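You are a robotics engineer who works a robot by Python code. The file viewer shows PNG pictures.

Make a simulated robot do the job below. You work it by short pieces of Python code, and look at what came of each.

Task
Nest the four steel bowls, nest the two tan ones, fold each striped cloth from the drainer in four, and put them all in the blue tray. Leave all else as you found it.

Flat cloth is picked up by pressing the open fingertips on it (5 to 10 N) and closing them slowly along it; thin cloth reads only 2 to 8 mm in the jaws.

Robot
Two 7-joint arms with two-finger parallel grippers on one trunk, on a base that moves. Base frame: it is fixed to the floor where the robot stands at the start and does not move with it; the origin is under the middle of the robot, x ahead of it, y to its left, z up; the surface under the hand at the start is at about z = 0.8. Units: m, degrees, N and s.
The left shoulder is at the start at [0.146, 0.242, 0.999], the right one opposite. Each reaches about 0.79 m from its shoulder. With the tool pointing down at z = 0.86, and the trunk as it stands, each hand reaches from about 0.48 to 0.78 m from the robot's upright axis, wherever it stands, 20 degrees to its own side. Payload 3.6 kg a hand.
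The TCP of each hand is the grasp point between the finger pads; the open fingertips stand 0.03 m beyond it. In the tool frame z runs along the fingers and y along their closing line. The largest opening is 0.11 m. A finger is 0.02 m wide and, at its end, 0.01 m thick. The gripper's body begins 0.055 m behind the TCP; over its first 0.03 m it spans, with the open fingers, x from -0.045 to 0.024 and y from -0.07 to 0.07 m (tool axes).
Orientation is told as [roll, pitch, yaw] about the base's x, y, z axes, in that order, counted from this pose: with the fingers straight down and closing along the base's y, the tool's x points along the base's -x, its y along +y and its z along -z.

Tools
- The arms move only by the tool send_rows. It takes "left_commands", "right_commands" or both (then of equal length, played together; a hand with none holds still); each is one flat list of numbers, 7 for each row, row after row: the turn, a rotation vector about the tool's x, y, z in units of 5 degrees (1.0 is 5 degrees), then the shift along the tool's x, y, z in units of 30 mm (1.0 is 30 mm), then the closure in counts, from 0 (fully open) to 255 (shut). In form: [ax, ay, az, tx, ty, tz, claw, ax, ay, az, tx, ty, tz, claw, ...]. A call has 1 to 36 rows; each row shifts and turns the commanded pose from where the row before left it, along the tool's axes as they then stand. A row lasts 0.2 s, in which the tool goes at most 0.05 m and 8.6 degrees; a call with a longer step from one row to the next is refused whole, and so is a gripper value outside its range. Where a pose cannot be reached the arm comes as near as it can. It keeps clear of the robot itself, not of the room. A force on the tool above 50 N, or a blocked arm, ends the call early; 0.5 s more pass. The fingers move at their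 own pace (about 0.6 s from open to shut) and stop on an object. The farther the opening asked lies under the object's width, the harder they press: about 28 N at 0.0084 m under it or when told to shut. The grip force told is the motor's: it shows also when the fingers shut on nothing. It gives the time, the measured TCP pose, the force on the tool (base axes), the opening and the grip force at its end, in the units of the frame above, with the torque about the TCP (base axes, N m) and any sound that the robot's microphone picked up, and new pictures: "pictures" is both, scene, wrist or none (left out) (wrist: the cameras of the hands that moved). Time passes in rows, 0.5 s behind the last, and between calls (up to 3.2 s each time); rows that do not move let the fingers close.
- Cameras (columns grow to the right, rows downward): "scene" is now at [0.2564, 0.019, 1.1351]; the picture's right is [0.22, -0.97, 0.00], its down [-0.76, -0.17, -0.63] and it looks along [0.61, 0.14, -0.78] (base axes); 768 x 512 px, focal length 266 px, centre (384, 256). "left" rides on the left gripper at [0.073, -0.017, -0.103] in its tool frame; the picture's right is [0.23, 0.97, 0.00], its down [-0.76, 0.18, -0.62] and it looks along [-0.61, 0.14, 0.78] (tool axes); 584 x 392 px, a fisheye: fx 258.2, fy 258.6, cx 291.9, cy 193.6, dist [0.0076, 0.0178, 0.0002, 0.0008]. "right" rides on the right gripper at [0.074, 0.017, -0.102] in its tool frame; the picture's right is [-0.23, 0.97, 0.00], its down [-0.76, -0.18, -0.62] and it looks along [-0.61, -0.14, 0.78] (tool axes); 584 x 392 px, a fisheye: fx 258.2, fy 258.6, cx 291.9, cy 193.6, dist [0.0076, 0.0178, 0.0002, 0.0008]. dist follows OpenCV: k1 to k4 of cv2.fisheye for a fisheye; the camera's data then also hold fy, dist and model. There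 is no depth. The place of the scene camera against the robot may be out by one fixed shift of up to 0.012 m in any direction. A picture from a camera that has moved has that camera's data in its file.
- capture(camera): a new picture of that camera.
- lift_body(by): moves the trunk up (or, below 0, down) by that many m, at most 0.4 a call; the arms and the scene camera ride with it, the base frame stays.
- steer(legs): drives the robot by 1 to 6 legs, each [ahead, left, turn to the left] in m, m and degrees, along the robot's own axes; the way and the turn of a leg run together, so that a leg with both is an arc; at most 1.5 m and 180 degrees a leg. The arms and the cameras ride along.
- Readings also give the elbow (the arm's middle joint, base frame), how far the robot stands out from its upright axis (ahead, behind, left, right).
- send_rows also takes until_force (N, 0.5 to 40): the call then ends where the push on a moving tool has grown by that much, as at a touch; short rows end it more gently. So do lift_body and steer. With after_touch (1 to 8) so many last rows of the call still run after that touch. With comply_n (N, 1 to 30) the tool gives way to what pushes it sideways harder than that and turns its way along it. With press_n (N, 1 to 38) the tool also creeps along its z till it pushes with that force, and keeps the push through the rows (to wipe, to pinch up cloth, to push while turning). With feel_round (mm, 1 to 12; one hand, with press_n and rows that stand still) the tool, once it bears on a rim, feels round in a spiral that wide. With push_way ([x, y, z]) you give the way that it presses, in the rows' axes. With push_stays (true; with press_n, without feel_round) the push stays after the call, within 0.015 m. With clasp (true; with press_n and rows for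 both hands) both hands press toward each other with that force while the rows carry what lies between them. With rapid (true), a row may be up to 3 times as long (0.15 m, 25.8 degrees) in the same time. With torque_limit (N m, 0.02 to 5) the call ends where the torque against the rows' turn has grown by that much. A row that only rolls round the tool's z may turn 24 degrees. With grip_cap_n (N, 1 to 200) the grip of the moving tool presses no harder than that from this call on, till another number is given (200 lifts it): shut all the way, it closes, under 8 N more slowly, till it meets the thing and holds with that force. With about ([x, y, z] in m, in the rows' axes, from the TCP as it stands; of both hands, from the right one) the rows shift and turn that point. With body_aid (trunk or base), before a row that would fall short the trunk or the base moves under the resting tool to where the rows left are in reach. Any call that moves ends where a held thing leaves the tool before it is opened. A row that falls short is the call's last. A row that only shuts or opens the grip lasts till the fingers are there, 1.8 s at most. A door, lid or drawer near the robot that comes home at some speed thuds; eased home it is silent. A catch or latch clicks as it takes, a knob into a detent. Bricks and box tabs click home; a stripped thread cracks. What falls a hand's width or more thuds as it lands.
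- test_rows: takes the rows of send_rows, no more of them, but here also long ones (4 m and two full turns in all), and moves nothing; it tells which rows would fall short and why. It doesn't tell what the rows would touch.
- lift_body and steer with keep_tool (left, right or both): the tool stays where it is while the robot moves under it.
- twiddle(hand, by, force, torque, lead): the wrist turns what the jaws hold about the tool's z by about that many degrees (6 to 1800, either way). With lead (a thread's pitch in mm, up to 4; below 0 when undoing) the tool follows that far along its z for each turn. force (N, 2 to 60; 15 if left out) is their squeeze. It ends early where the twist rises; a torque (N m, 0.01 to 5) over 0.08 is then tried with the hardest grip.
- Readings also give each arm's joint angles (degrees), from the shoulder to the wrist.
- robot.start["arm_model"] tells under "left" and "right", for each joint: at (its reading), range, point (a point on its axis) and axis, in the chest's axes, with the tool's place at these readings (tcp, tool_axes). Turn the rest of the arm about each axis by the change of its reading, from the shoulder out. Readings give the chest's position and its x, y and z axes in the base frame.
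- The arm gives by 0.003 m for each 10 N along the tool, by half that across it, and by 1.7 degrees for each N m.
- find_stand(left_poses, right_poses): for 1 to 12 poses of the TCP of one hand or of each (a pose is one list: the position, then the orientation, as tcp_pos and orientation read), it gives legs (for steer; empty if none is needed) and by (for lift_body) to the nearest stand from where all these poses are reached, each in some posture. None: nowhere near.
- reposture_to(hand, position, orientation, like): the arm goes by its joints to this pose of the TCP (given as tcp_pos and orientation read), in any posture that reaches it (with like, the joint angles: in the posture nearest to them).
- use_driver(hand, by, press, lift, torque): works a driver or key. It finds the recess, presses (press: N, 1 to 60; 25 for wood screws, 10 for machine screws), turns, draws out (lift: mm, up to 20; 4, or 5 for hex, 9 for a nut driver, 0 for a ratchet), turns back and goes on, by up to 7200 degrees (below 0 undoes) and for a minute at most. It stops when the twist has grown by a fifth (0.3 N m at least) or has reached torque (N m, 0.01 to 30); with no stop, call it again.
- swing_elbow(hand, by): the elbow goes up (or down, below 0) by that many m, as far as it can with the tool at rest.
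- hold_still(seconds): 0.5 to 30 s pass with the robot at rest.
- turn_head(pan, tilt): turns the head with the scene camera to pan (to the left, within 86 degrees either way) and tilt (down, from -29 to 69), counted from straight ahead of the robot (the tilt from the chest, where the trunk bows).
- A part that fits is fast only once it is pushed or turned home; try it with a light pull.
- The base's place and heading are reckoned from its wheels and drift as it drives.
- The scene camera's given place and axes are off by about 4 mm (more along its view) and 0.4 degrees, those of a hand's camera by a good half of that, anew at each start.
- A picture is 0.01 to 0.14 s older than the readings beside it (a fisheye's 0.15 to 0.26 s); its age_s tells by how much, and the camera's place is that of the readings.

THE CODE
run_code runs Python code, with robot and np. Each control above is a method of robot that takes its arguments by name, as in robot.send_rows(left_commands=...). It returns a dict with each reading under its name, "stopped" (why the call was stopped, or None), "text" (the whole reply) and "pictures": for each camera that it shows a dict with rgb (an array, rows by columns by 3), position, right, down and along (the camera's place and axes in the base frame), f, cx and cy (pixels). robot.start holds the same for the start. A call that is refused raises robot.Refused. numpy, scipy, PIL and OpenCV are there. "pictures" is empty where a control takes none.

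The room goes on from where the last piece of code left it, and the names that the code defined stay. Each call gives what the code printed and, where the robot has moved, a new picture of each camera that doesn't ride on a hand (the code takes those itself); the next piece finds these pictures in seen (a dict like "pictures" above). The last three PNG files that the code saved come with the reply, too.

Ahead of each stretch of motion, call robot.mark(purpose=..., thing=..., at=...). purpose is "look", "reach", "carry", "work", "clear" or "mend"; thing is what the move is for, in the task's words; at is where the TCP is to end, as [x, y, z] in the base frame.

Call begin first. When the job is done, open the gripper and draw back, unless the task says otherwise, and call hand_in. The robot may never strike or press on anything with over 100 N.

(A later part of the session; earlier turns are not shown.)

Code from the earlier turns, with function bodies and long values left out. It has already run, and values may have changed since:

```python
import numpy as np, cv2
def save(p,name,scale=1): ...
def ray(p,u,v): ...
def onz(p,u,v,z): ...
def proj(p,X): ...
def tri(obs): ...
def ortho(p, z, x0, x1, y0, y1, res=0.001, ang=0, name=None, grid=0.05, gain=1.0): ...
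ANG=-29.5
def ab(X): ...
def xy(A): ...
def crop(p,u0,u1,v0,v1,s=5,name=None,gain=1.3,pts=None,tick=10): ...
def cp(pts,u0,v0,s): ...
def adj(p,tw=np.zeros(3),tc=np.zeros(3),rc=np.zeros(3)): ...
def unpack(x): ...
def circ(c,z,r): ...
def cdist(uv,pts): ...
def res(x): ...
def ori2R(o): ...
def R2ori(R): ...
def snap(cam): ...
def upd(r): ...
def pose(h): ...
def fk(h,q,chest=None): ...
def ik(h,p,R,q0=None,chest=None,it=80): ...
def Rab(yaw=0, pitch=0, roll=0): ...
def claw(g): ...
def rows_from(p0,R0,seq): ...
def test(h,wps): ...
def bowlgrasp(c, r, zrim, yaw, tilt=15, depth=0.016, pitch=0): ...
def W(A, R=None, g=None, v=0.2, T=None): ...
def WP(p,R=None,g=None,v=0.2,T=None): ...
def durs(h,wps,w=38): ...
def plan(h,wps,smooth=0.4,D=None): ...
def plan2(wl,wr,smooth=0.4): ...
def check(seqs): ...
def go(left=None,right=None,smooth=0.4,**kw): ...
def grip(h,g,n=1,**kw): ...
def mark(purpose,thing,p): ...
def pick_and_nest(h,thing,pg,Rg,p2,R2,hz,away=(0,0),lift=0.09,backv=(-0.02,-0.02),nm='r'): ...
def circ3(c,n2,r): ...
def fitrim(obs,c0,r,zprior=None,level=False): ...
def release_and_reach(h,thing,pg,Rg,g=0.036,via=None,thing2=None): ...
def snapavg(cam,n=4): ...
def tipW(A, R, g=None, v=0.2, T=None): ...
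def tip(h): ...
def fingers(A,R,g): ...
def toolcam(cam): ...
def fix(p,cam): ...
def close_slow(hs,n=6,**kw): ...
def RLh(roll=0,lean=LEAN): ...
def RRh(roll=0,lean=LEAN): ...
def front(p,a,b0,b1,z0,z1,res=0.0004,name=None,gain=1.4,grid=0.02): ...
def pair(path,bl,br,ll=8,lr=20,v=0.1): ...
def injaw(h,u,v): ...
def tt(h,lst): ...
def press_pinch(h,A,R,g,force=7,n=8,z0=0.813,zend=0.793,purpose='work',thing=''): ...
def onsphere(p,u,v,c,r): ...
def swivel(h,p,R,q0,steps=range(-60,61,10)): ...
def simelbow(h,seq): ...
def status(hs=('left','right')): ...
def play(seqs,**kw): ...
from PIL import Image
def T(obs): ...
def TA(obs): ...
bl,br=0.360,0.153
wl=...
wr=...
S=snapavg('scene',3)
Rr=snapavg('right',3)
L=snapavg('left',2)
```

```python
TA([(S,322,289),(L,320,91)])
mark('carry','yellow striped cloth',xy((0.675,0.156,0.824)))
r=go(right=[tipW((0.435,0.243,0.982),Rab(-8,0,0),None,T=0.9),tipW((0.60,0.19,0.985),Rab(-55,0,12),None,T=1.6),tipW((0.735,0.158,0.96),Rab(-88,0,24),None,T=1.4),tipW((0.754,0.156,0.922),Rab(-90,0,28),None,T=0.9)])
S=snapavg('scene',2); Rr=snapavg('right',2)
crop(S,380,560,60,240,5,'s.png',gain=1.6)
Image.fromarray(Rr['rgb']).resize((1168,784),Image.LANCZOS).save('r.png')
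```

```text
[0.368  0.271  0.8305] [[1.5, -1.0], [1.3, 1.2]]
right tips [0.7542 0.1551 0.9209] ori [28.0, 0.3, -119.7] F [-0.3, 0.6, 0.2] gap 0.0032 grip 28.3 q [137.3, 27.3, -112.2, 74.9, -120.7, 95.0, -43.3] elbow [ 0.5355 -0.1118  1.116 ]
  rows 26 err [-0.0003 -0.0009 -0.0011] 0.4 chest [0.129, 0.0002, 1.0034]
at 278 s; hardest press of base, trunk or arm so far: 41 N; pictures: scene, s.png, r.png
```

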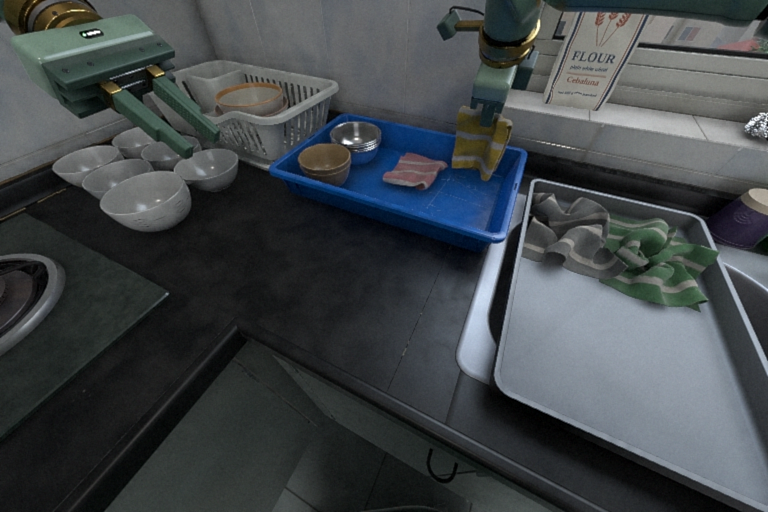

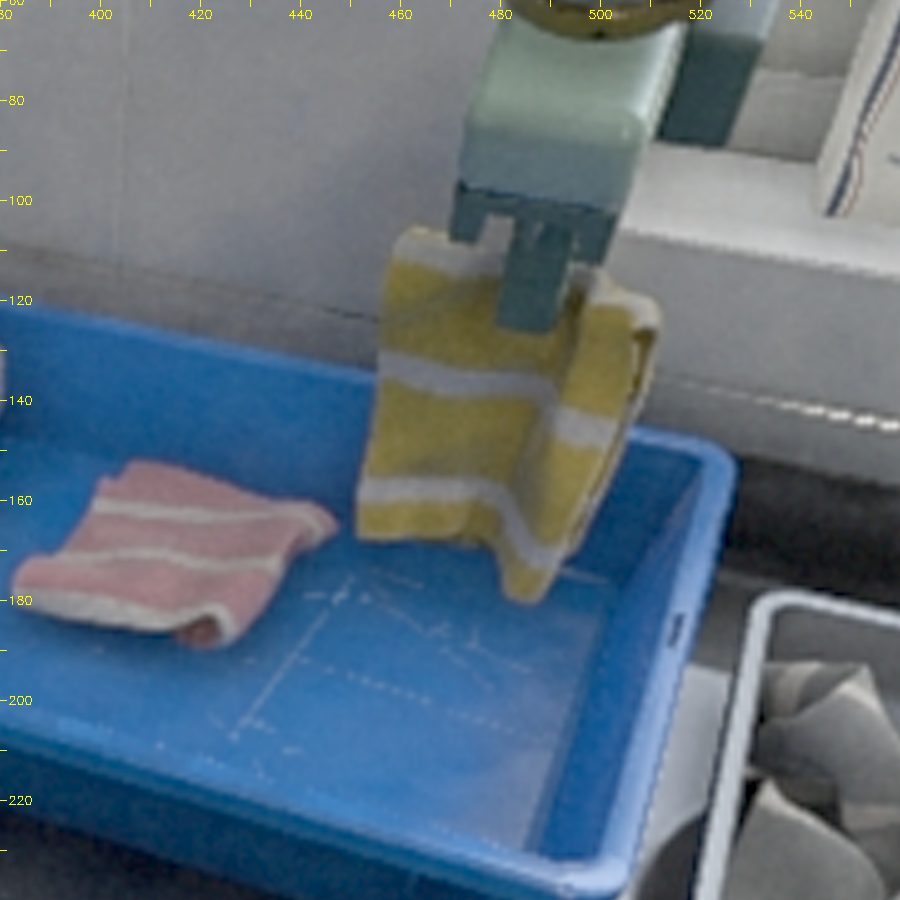

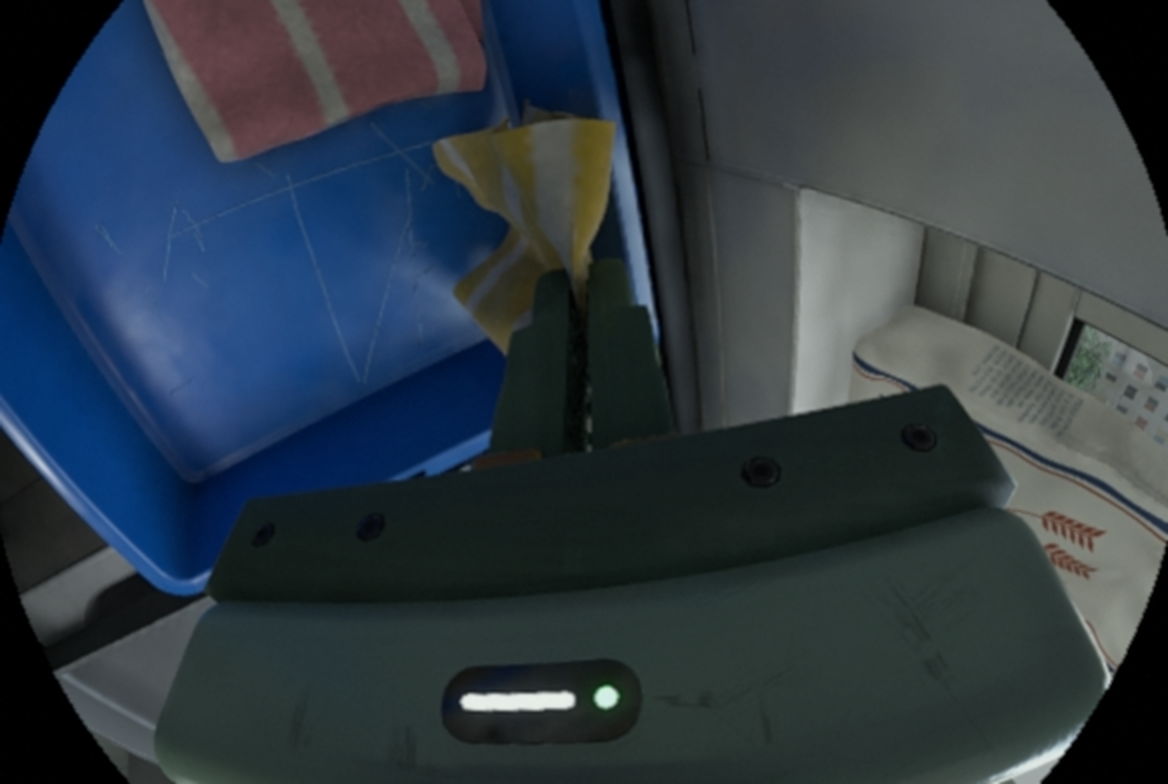

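```python
S=snapavg('scene',4); Rr=snapavg('right',4)
crop(S,430,540,90,200,9,'s.png',gain=1.6)
crop(Rr,200,330,30,200,6,'r.png',gain=2.2)
TA([(S,485,180),(Rr,227,146)])
TA([(S,452,168),(Rr,217,73)])
print(np.round(ab(Rr['position']),3)); status()
```

```text
[0.7311 0.1255 0.8146] [[-2.0, 0.5], [2.5, 3.0]]
[0.7452 0.1965 0.8177] [[-1.0, 0.0], [1.2, 1.8]]
[0.705 0.225 1.047]
left tips [0.409  0.4212 0.975 ] ori [-0.2, 50.0, 60.5] F [0.0, 0.0, 0.0] gap 0.0283 grip 0.0 q [120.8, 42.6, -83.6, 73.0, -77.6, 121.0, -119.1] elbow [0.1289 0.5682 1.043 ]
right tips [0.7542 0.1551 0.9209] ori [28.0, 0.3, -119.7] F [-0.3, 0.6, 0.2] gap 0.0032 grip 28.3 q [137.3, 27.3, -112.2, 74.9, -120.7, 95.0, -43.3] elbow [ 0.5355 -0.1118  1.116 ]
at 278 s; hardest press of base, trunk or arm so far: 41 N; pictures: s.png, r.png
```

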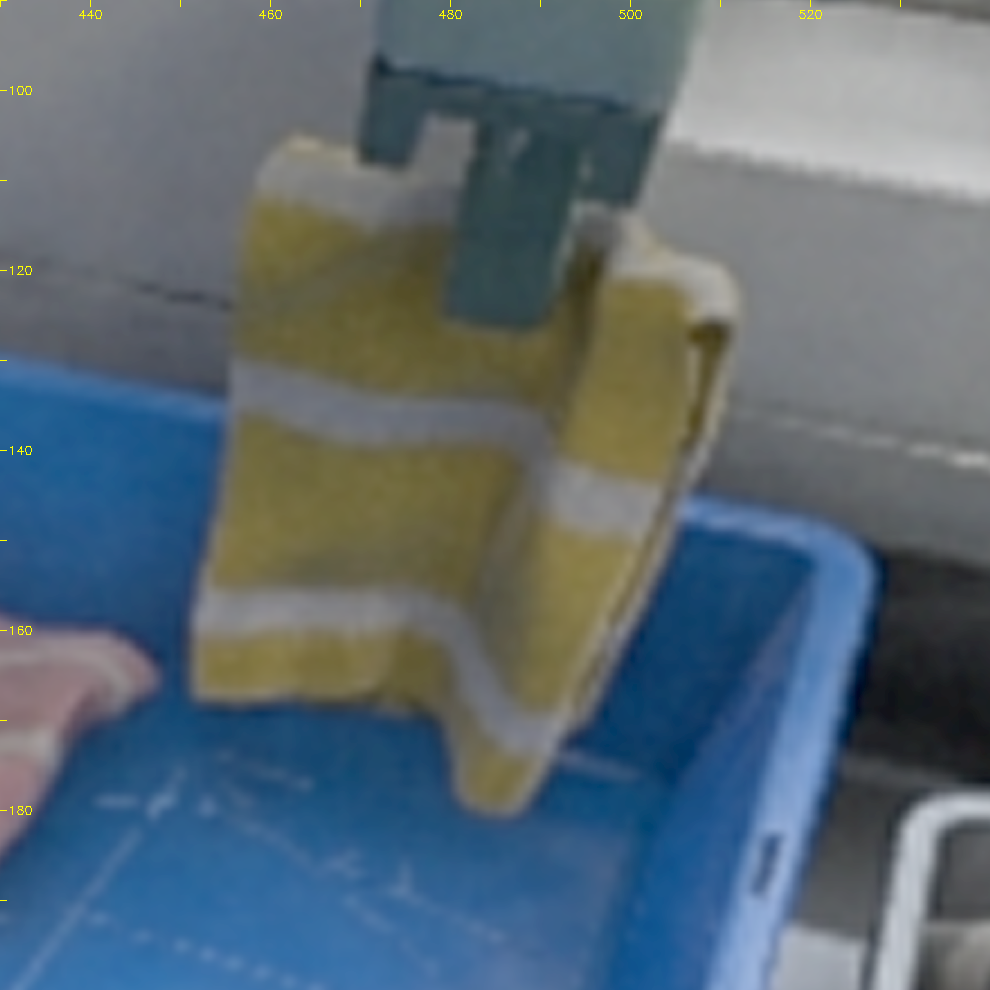

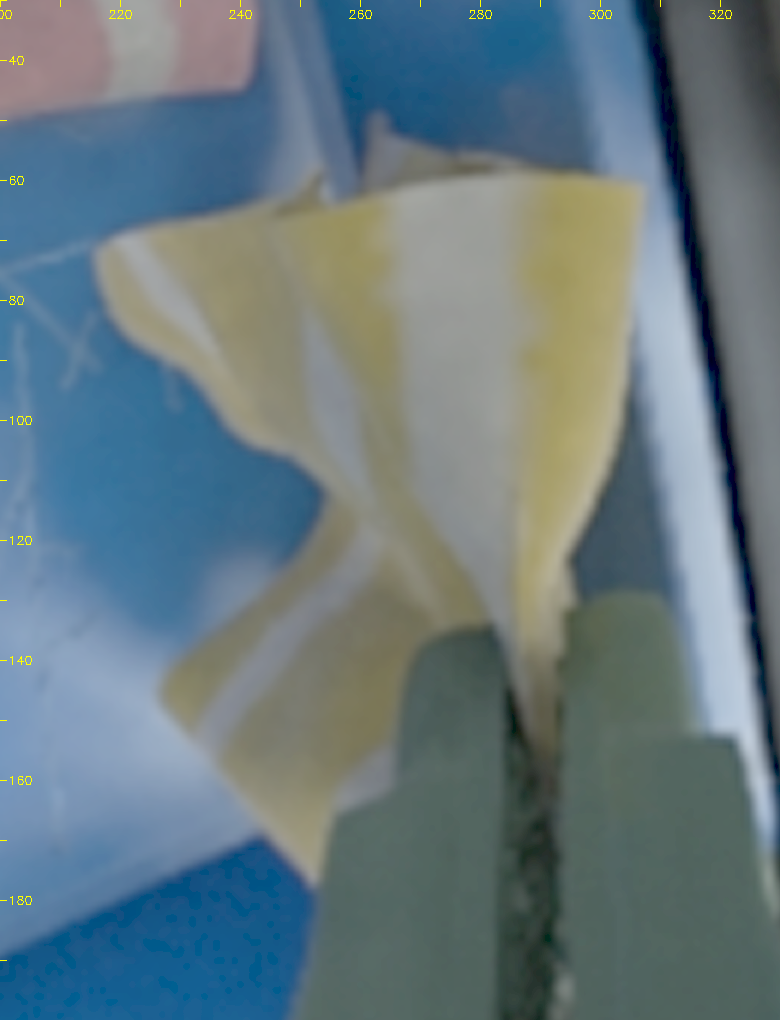

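```python
mark('carry','yellow striped cloth',xy((0.665,0.156,0.824)))
r=go(right=[tipW((0.766,0.156,0.908),Rab(-90,0,31),None,T=0.6),tipW((0.735,0.156,0.899),Rab(-90,0,35),None,T=0.8),tipW((0.708,0.156,0.884),Rab(-90,0,37),None,T=0.7)])
S=snapavg('scene',3); Rr=snapavg('right',3)
crop(S,420,540,100,210,9,'s.png',gain=1.6)
crop(Rr,190,330,20,200,6,'r.png',gain=2.2)
```

```text
right tips [0.7074 0.1559 0.8838] ori [36.7, -0.3, -119.4] F [-0.4, -0.1, 0.1] gap 0.0032 grip 28.0 q [137.6, 29.9, -115.4, 95.9, -133.6, 94.2, -22.6] elbow [ 0.5371 -0.127   1.1127]
  rows 13 err [-0.0004  0.0003 -0.0001] 0.4 chest [0.1289, 0.0001, 1.0034]
at 281 s; hardest press of base, trunk or arm so far: 41 N; pictures: scene, s.png, r.png
```

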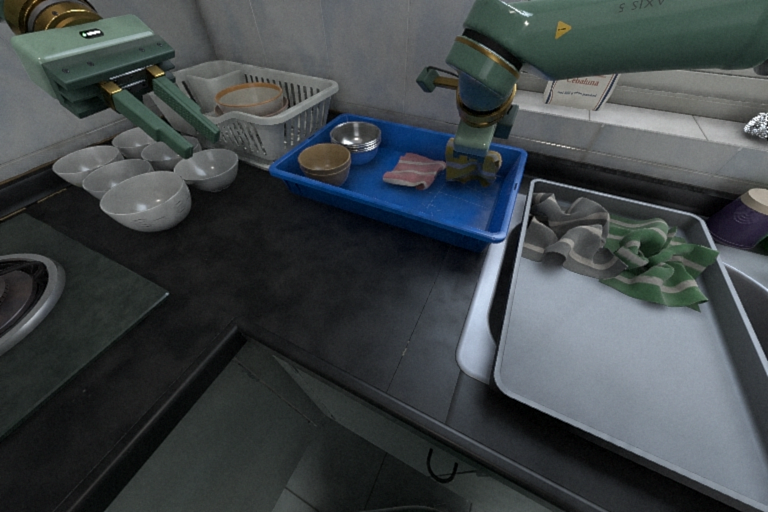

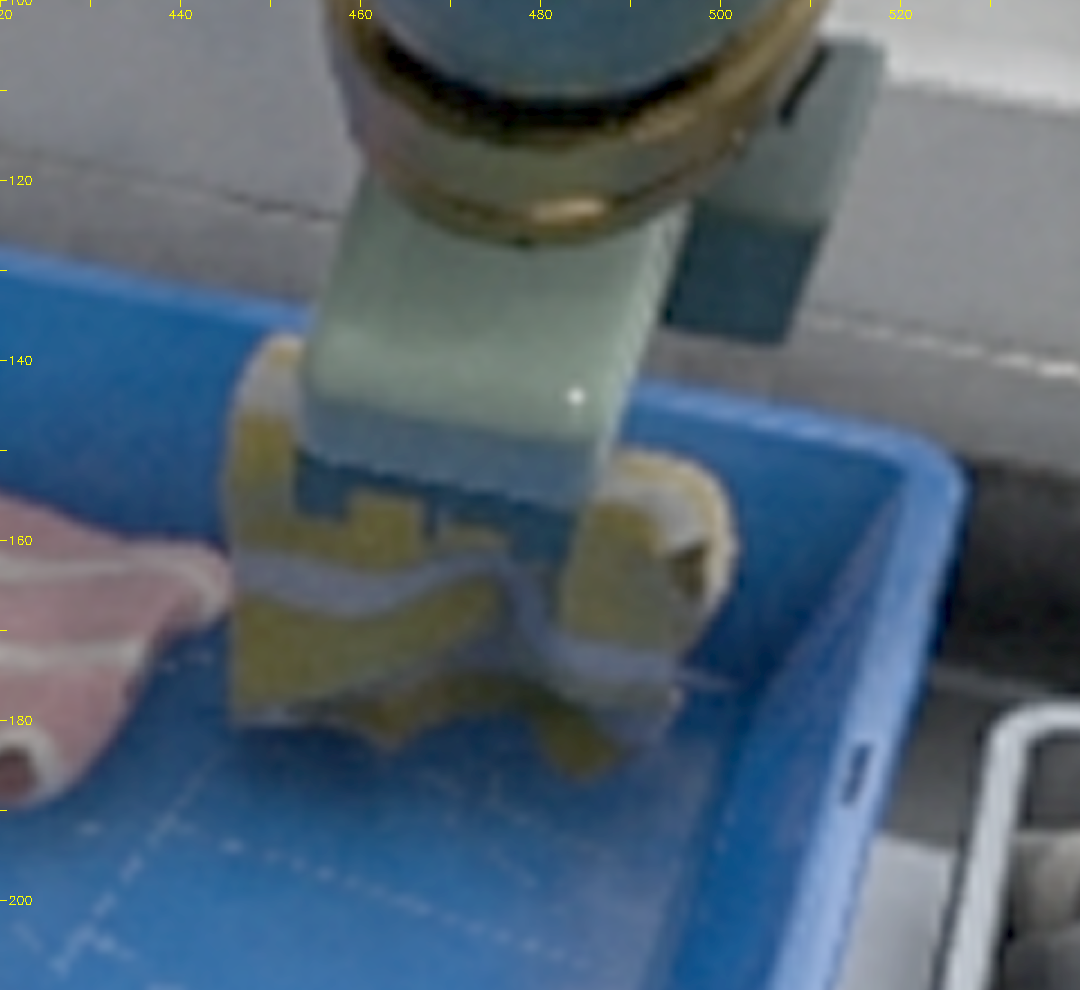

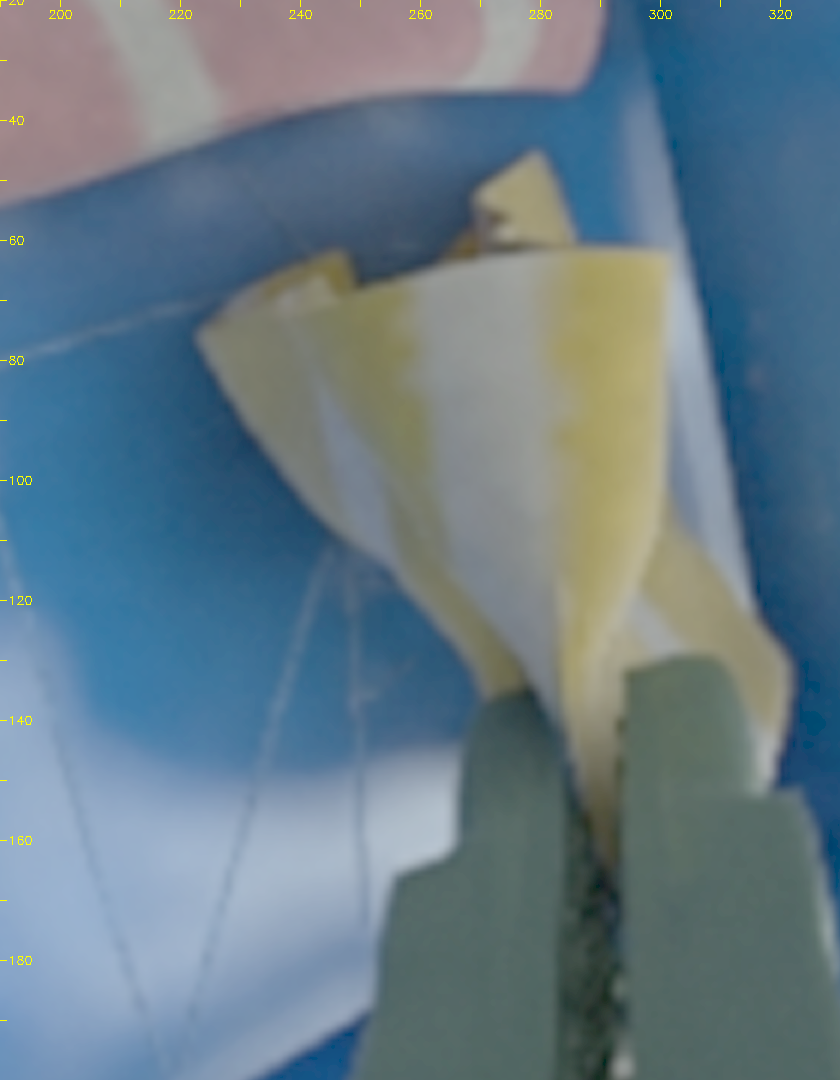

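```python
TA([(S,446,180),(Rr,223,76)])
for (u,v) in ((484,186),(463,183),(446,180),(493,181)):
    p=onz(S,u,v,0.804); print((u,v),np.round(ab(p),3),np.round(proj(Rr,p),1))
for (u,v) in ((247,62),(279,45),(322,131),(269,52)):
    p=onz(Rr,u,v,0.804); print((u,v),np.round(ab(p),3),np.round(proj(S,p),1))
L=snapavg('left',3)
Image.fromarray(L['rgb']).resize((1168,784),Image.LANCZOS).save('l.png')
S=snapavg('scene',6)
crop(S,435,515,140,200,13,'s.png',gain=2.2)
```

```text
[0.7074 0.1969 0.8107] [[-0.7, 0.1], [1.2, 1.3]]
(484, 186) [0.729 0.12  0.804] [[269.7 147.5]]
(463, 183) [0.722 0.162 0.804] [[250.  109.1]]
(446, 180) [0.719 0.197 0.804] [[233.4  71.4]]
(493, 181) [0.755 0.106 0.804] [[294.3 147.9]]
(247, 62) [0.732 0.201 0.804] [[446.3 176.3]]
(279, 45) [0.766 0.206 0.804] [[448.2 167.9]]
(322, 131) [0.793 0.108 0.804] [[495.3 171.6]]
(269, 52) [0.755 0.203 0.804] [[448.2 170.9]]
at 281 s; hardest press of base, trunk or arm so far: 41 N; pictures: l.png, s.png
```

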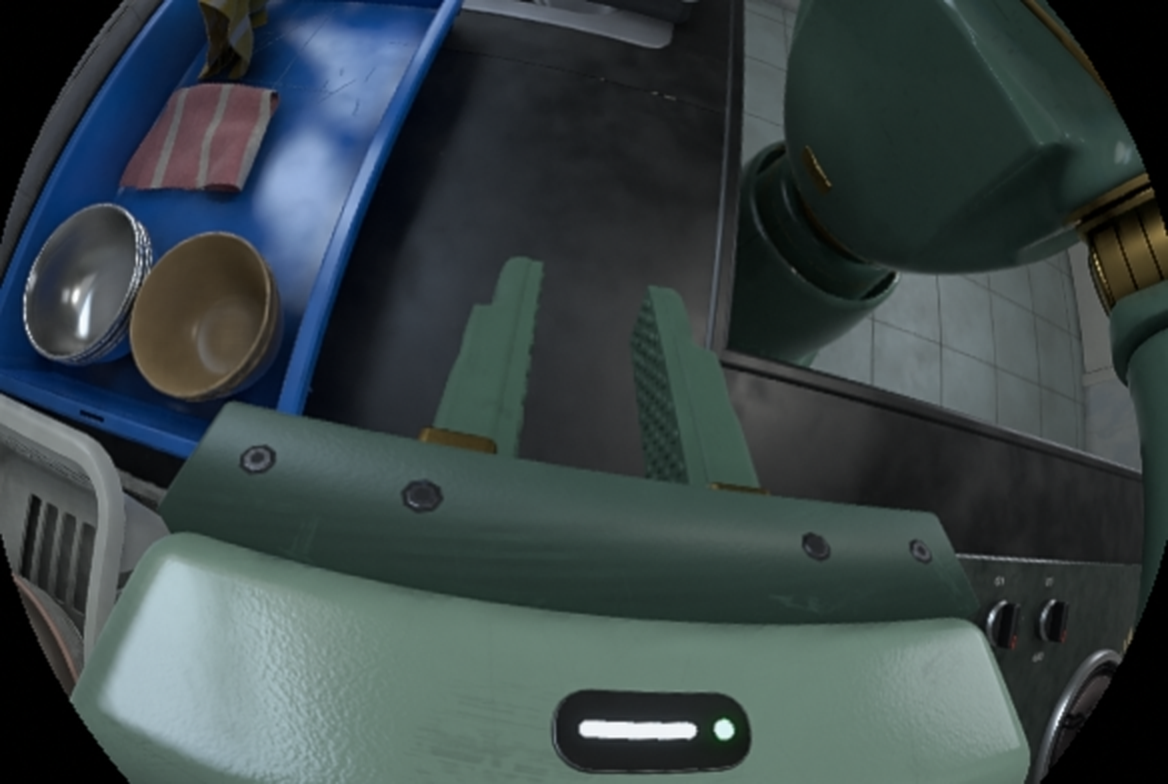

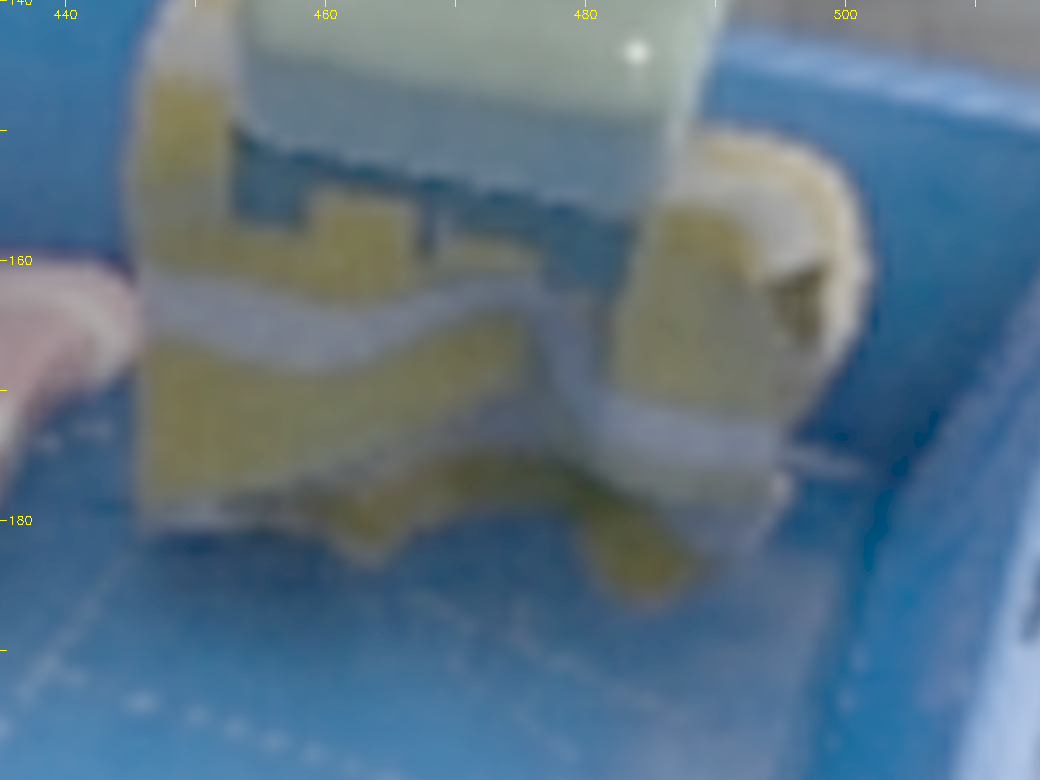

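```python
mark('carry','yellow striped cloth',xy((0.582,0.156,0.822)))
r=go(right=[tipW((0.672,0.156,0.888),Rab(-90,0,36),None,T=0.7),tipW((0.635,0.156,0.882),Rab(-90,0,31),None,T=0.8),tipW((0.610,0.156,0.864),Rab(-90,0,26),None,T=0.7)])
S=snapavg('scene',3); Rr=snapavg('right',3); L=snapavg('left',3)
crop(S,400,530,130,240,8,'s.png',gain=1.8)
crop(Rr,230,410,0,200,5,'r.png',gain=2.2)
crop(L,90,200,0,70,9,'l.png',gain=2.2)
```

```text
right tips [0.6105 0.1551 0.8645] ori [26.3, 0.2, -119.4] F [-0.5, 0.4, -0.1] gap 0.0032 grip 27.7 q [137.6, 30.7, -110.7, 108.0, -126.7, 100.1, -16.0] elbow [ 0.5365 -0.1299  1.1148]
  rows 13 err [-0.0002 -0.0011  0.0004] 0.4 chest [0.1289, 0.0002, 1.0034]
at 284 s; hardest press of base, trunk or arm so far: 41 N; pictures: scene, s.png, r.png, l.png
```

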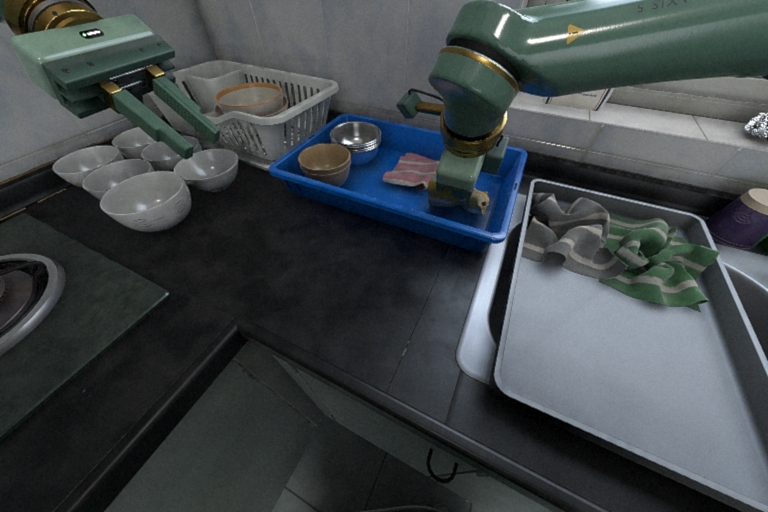

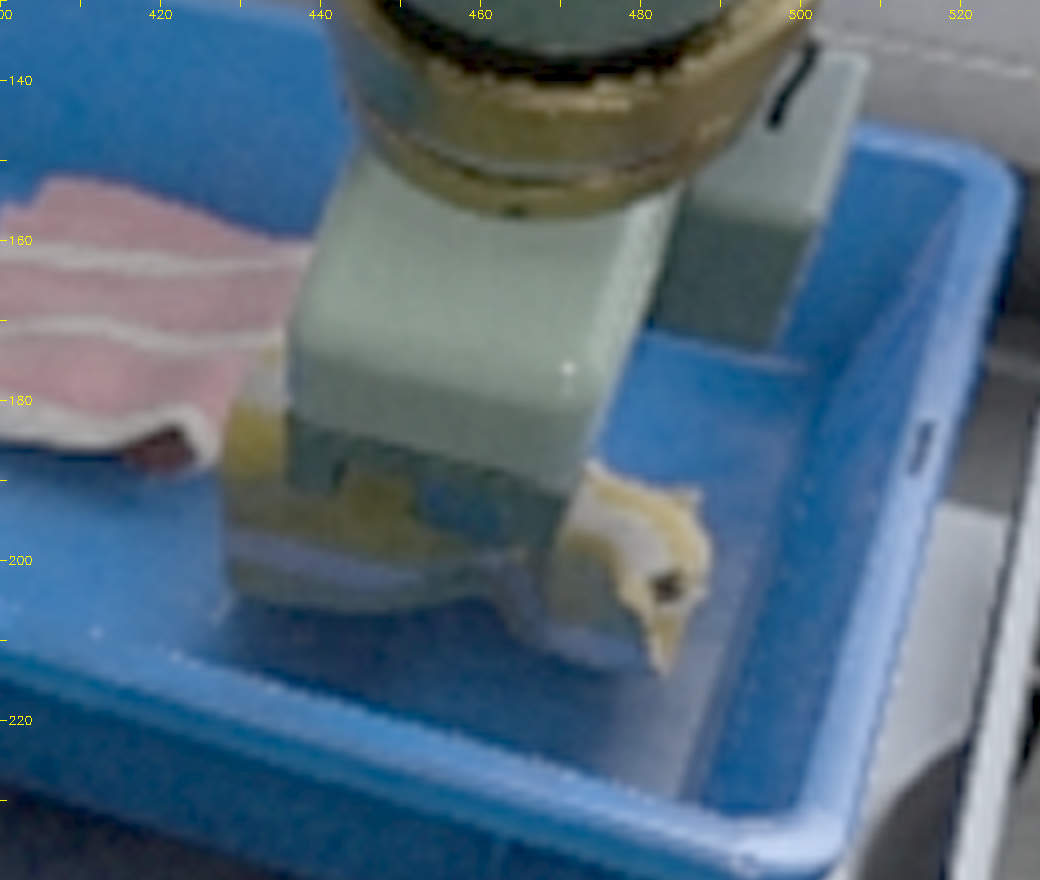

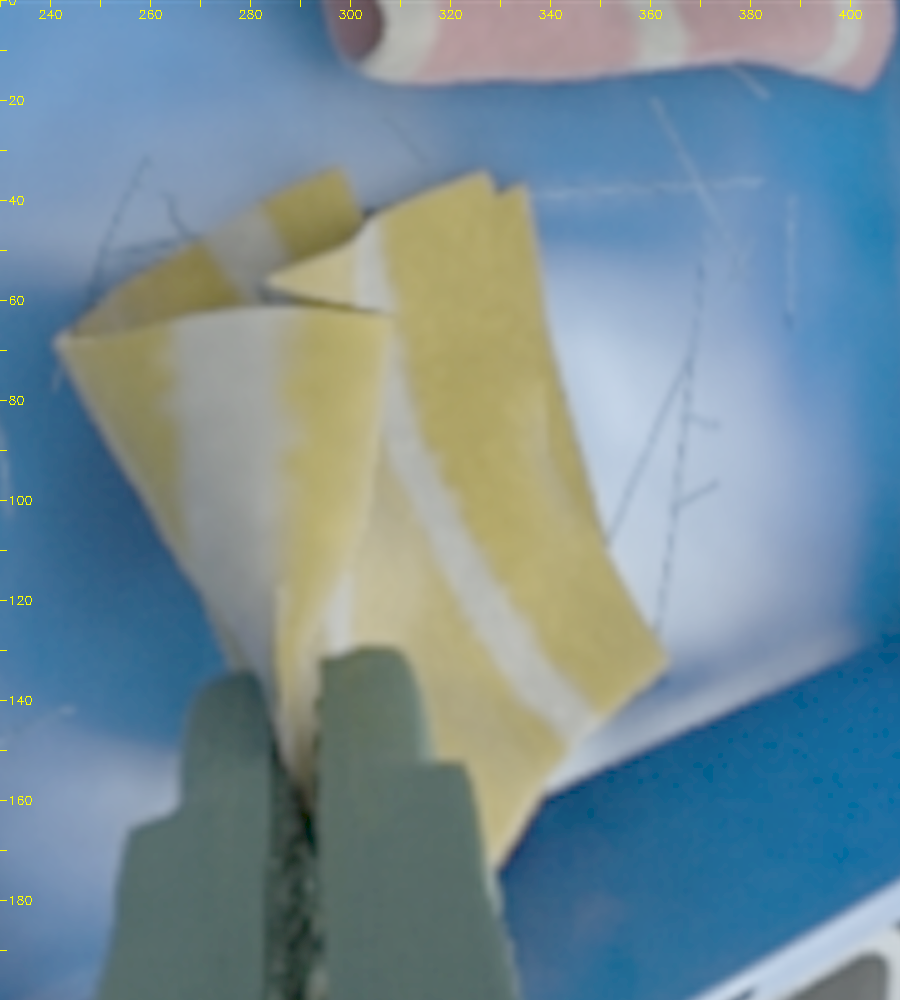

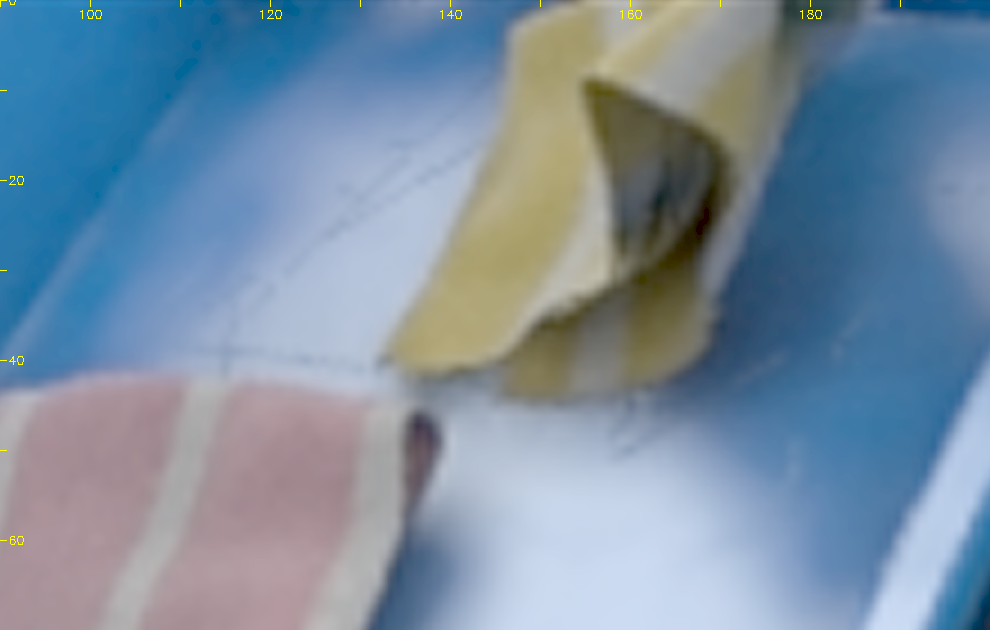

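```python
for nm,(u,v) in (('lowL',(298,34)),('upL',(327,34)),('upL2',(335,37)),('upR',(363,132)),('wallfoot',(340,158)),('wallfoot',(400,131))):
    print(nm,np.round(ab(onz(Rr,u,v,0.805)),3))
TA([(Rr,298,34),(L,146,43)]);TA([(Rr,327,34),(L,132.5,40)])
ortho(Rr,0.857,0.48,0.72,0.04,0.30,res=0.0004,ang=ANG,name='o.png',gain=2)
ortho(Rr,0.804,0.48,0.72,0.04,0.30,res=0.0004,ang=ANG,name='o2.png',gain=2)
```

```text
lowL [0.659 0.213 0.805]
upL [0.685 0.208 0.805]
upL2 [0.692 0.204 0.805]
upR [0.707 0.108 0.805]
wallfoot [0.676 0.091 0.805]
wallfoot [0.761 0.089 0.805]
[0.6545 0.2123 0.8066] [[-4.2, 2.1], [-2.1, -0.3]]
[0.6808 0.2076 0.8074] [[-2.3, 0.9], [-1.1, -0.3]]
at 284 s; hardest press of base, trunk or arm so far: 41 N; pictures: o.png, o2.png
```

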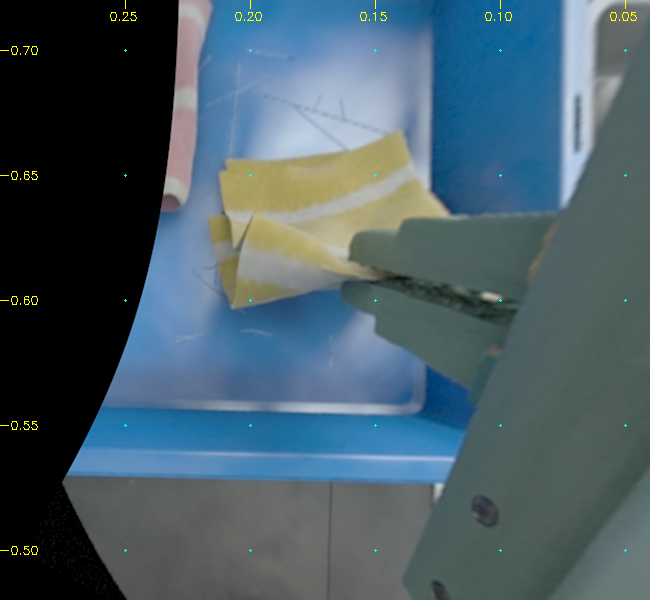

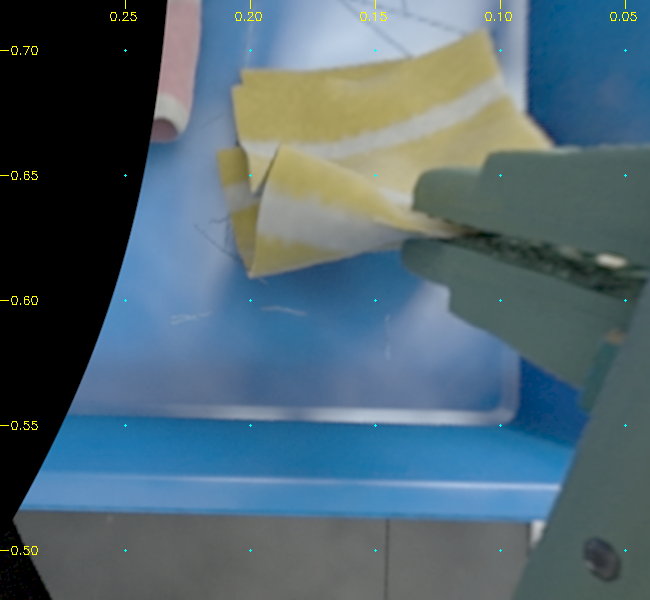

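```python
mark('carry','yellow striped cloth',xy((0.570,0.156,0.821)))
r=go(right=[tipW((0.585,0.156,0.845),Rab(-90,0,14),None,T=0.8),tipW((0.570,0.156,0.821),Rab(-90,0,6),None,T=0.8)],until_force=5)
print(r['stopped'])
Rr=snapavg('right',3); L=snapavg('left',3)
crop(Rr,230,450,0,200,5,'r.png',gain=2.2)
crop(L,110,230,0,80,9,'l.png',gain=2.2)
```

```text
right tips [0.5702 0.1571 0.821 ] ori [6.0, 0.0, -119.4] F [-0.3, 0.4, 0.6] gap 0.0032 grip 28.1 q [129.0, 32.3, -105.5, 102.3, -112.4, 98.7, -23.0] elbow [ 0.55   -0.1313  1.076 ]
  rows 10 err [ 0.0007  0.0009 -0.    ] 0.1 chest [0.129, 0.0002, 1.0034]
None
at 287 s; hardest press of base, trunk or arm so far: 41 N; pictures: scene, r.png, l.png
```

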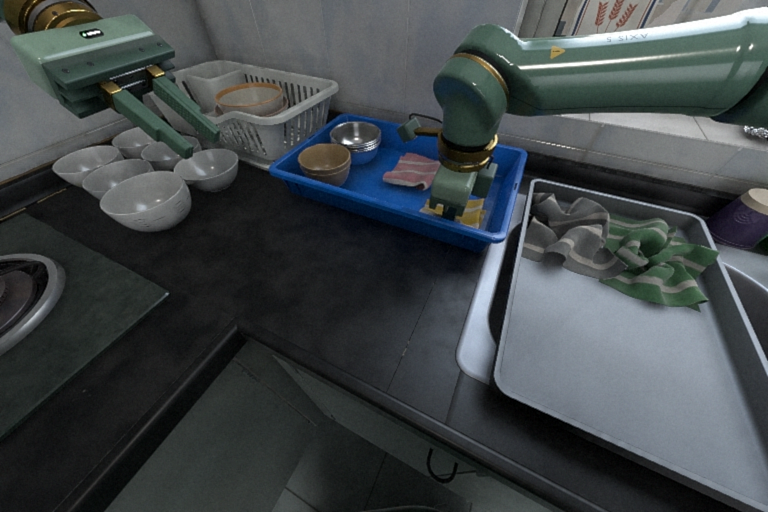

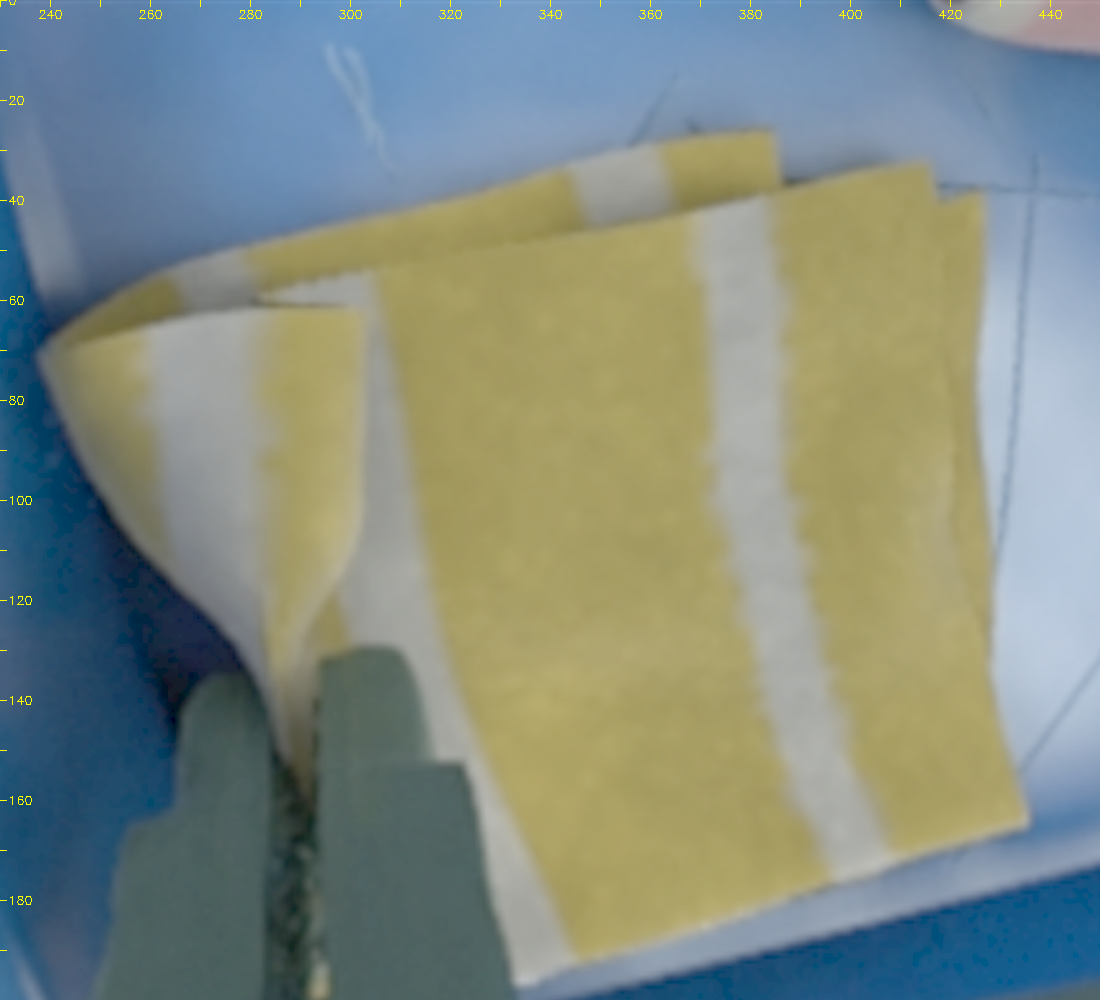

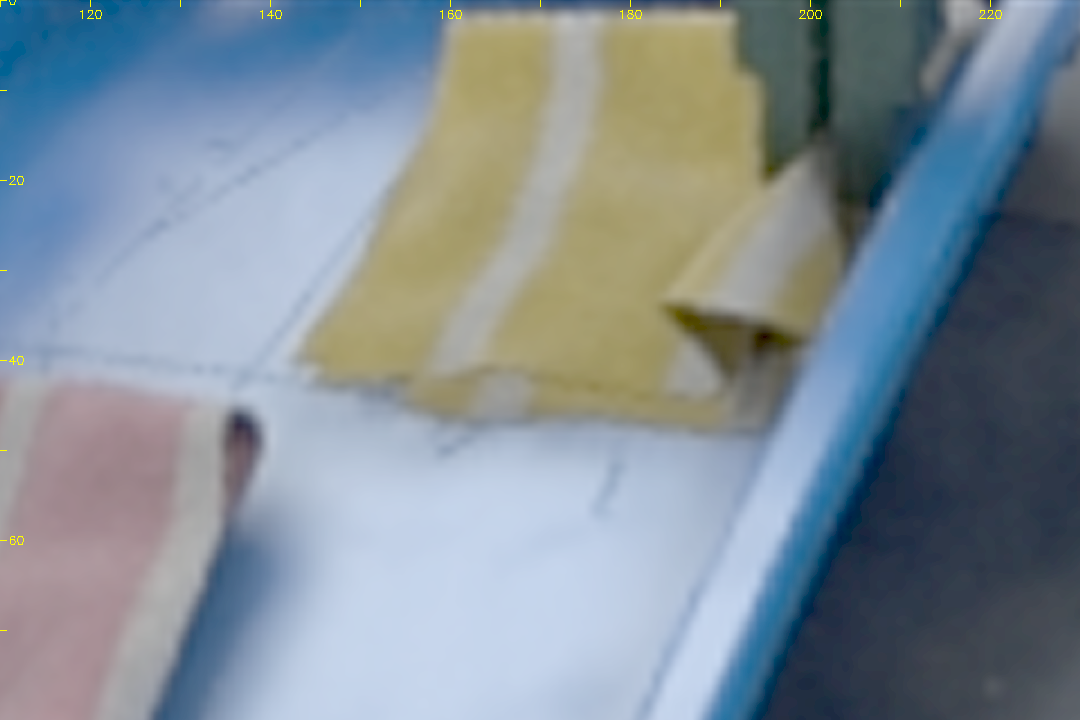

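```python
mark('clear','yellow striped cloth',xy((0.585,0.11,0.93)))
r=go(right=[tipW((0.571,0.156,0.822),Rab(-90,0,6),0.016,T=0.5),tipW((0.568,0.156,0.862),Rab(-90,0,6),0.016,T=0.7),tipW((0.585,0.10,0.935),Rab(-90,0,4),0.03,T=0.8)])
S=snapavg('scene',3); Rr=snapavg('right',4); L=snapavg('left',3)
Image.fromarray(Rr['rgb']).resize((1168,784),Image.LANCZOS).save('r.png')
crop(L,110,230,0,80,9,'l.png',gain=2.2)
crop(S,400,530,150,250,8,'s.png',gain=1.8)
```

```text
right tips [0.5847 0.0996 0.9351] ori [4.1, 0.1, -119.6] F [-0.5, 0.5, -0.3] gap 0.03 grip 0.0 q [143.8, 40.1, -105.1, 100.3, -105.4, 112.6, -40.0] elbow [ 0.5258 -0.186   1.1299]
  rows 12 err [-0.0005 -0.0002  0.0001] 0.2 chest [0.1289, 0.0001, 1.0034]
at 290 s; hardest press of base, trunk or arm so far: 41 N; pictures: scene, r.png, l.png, s.png
```

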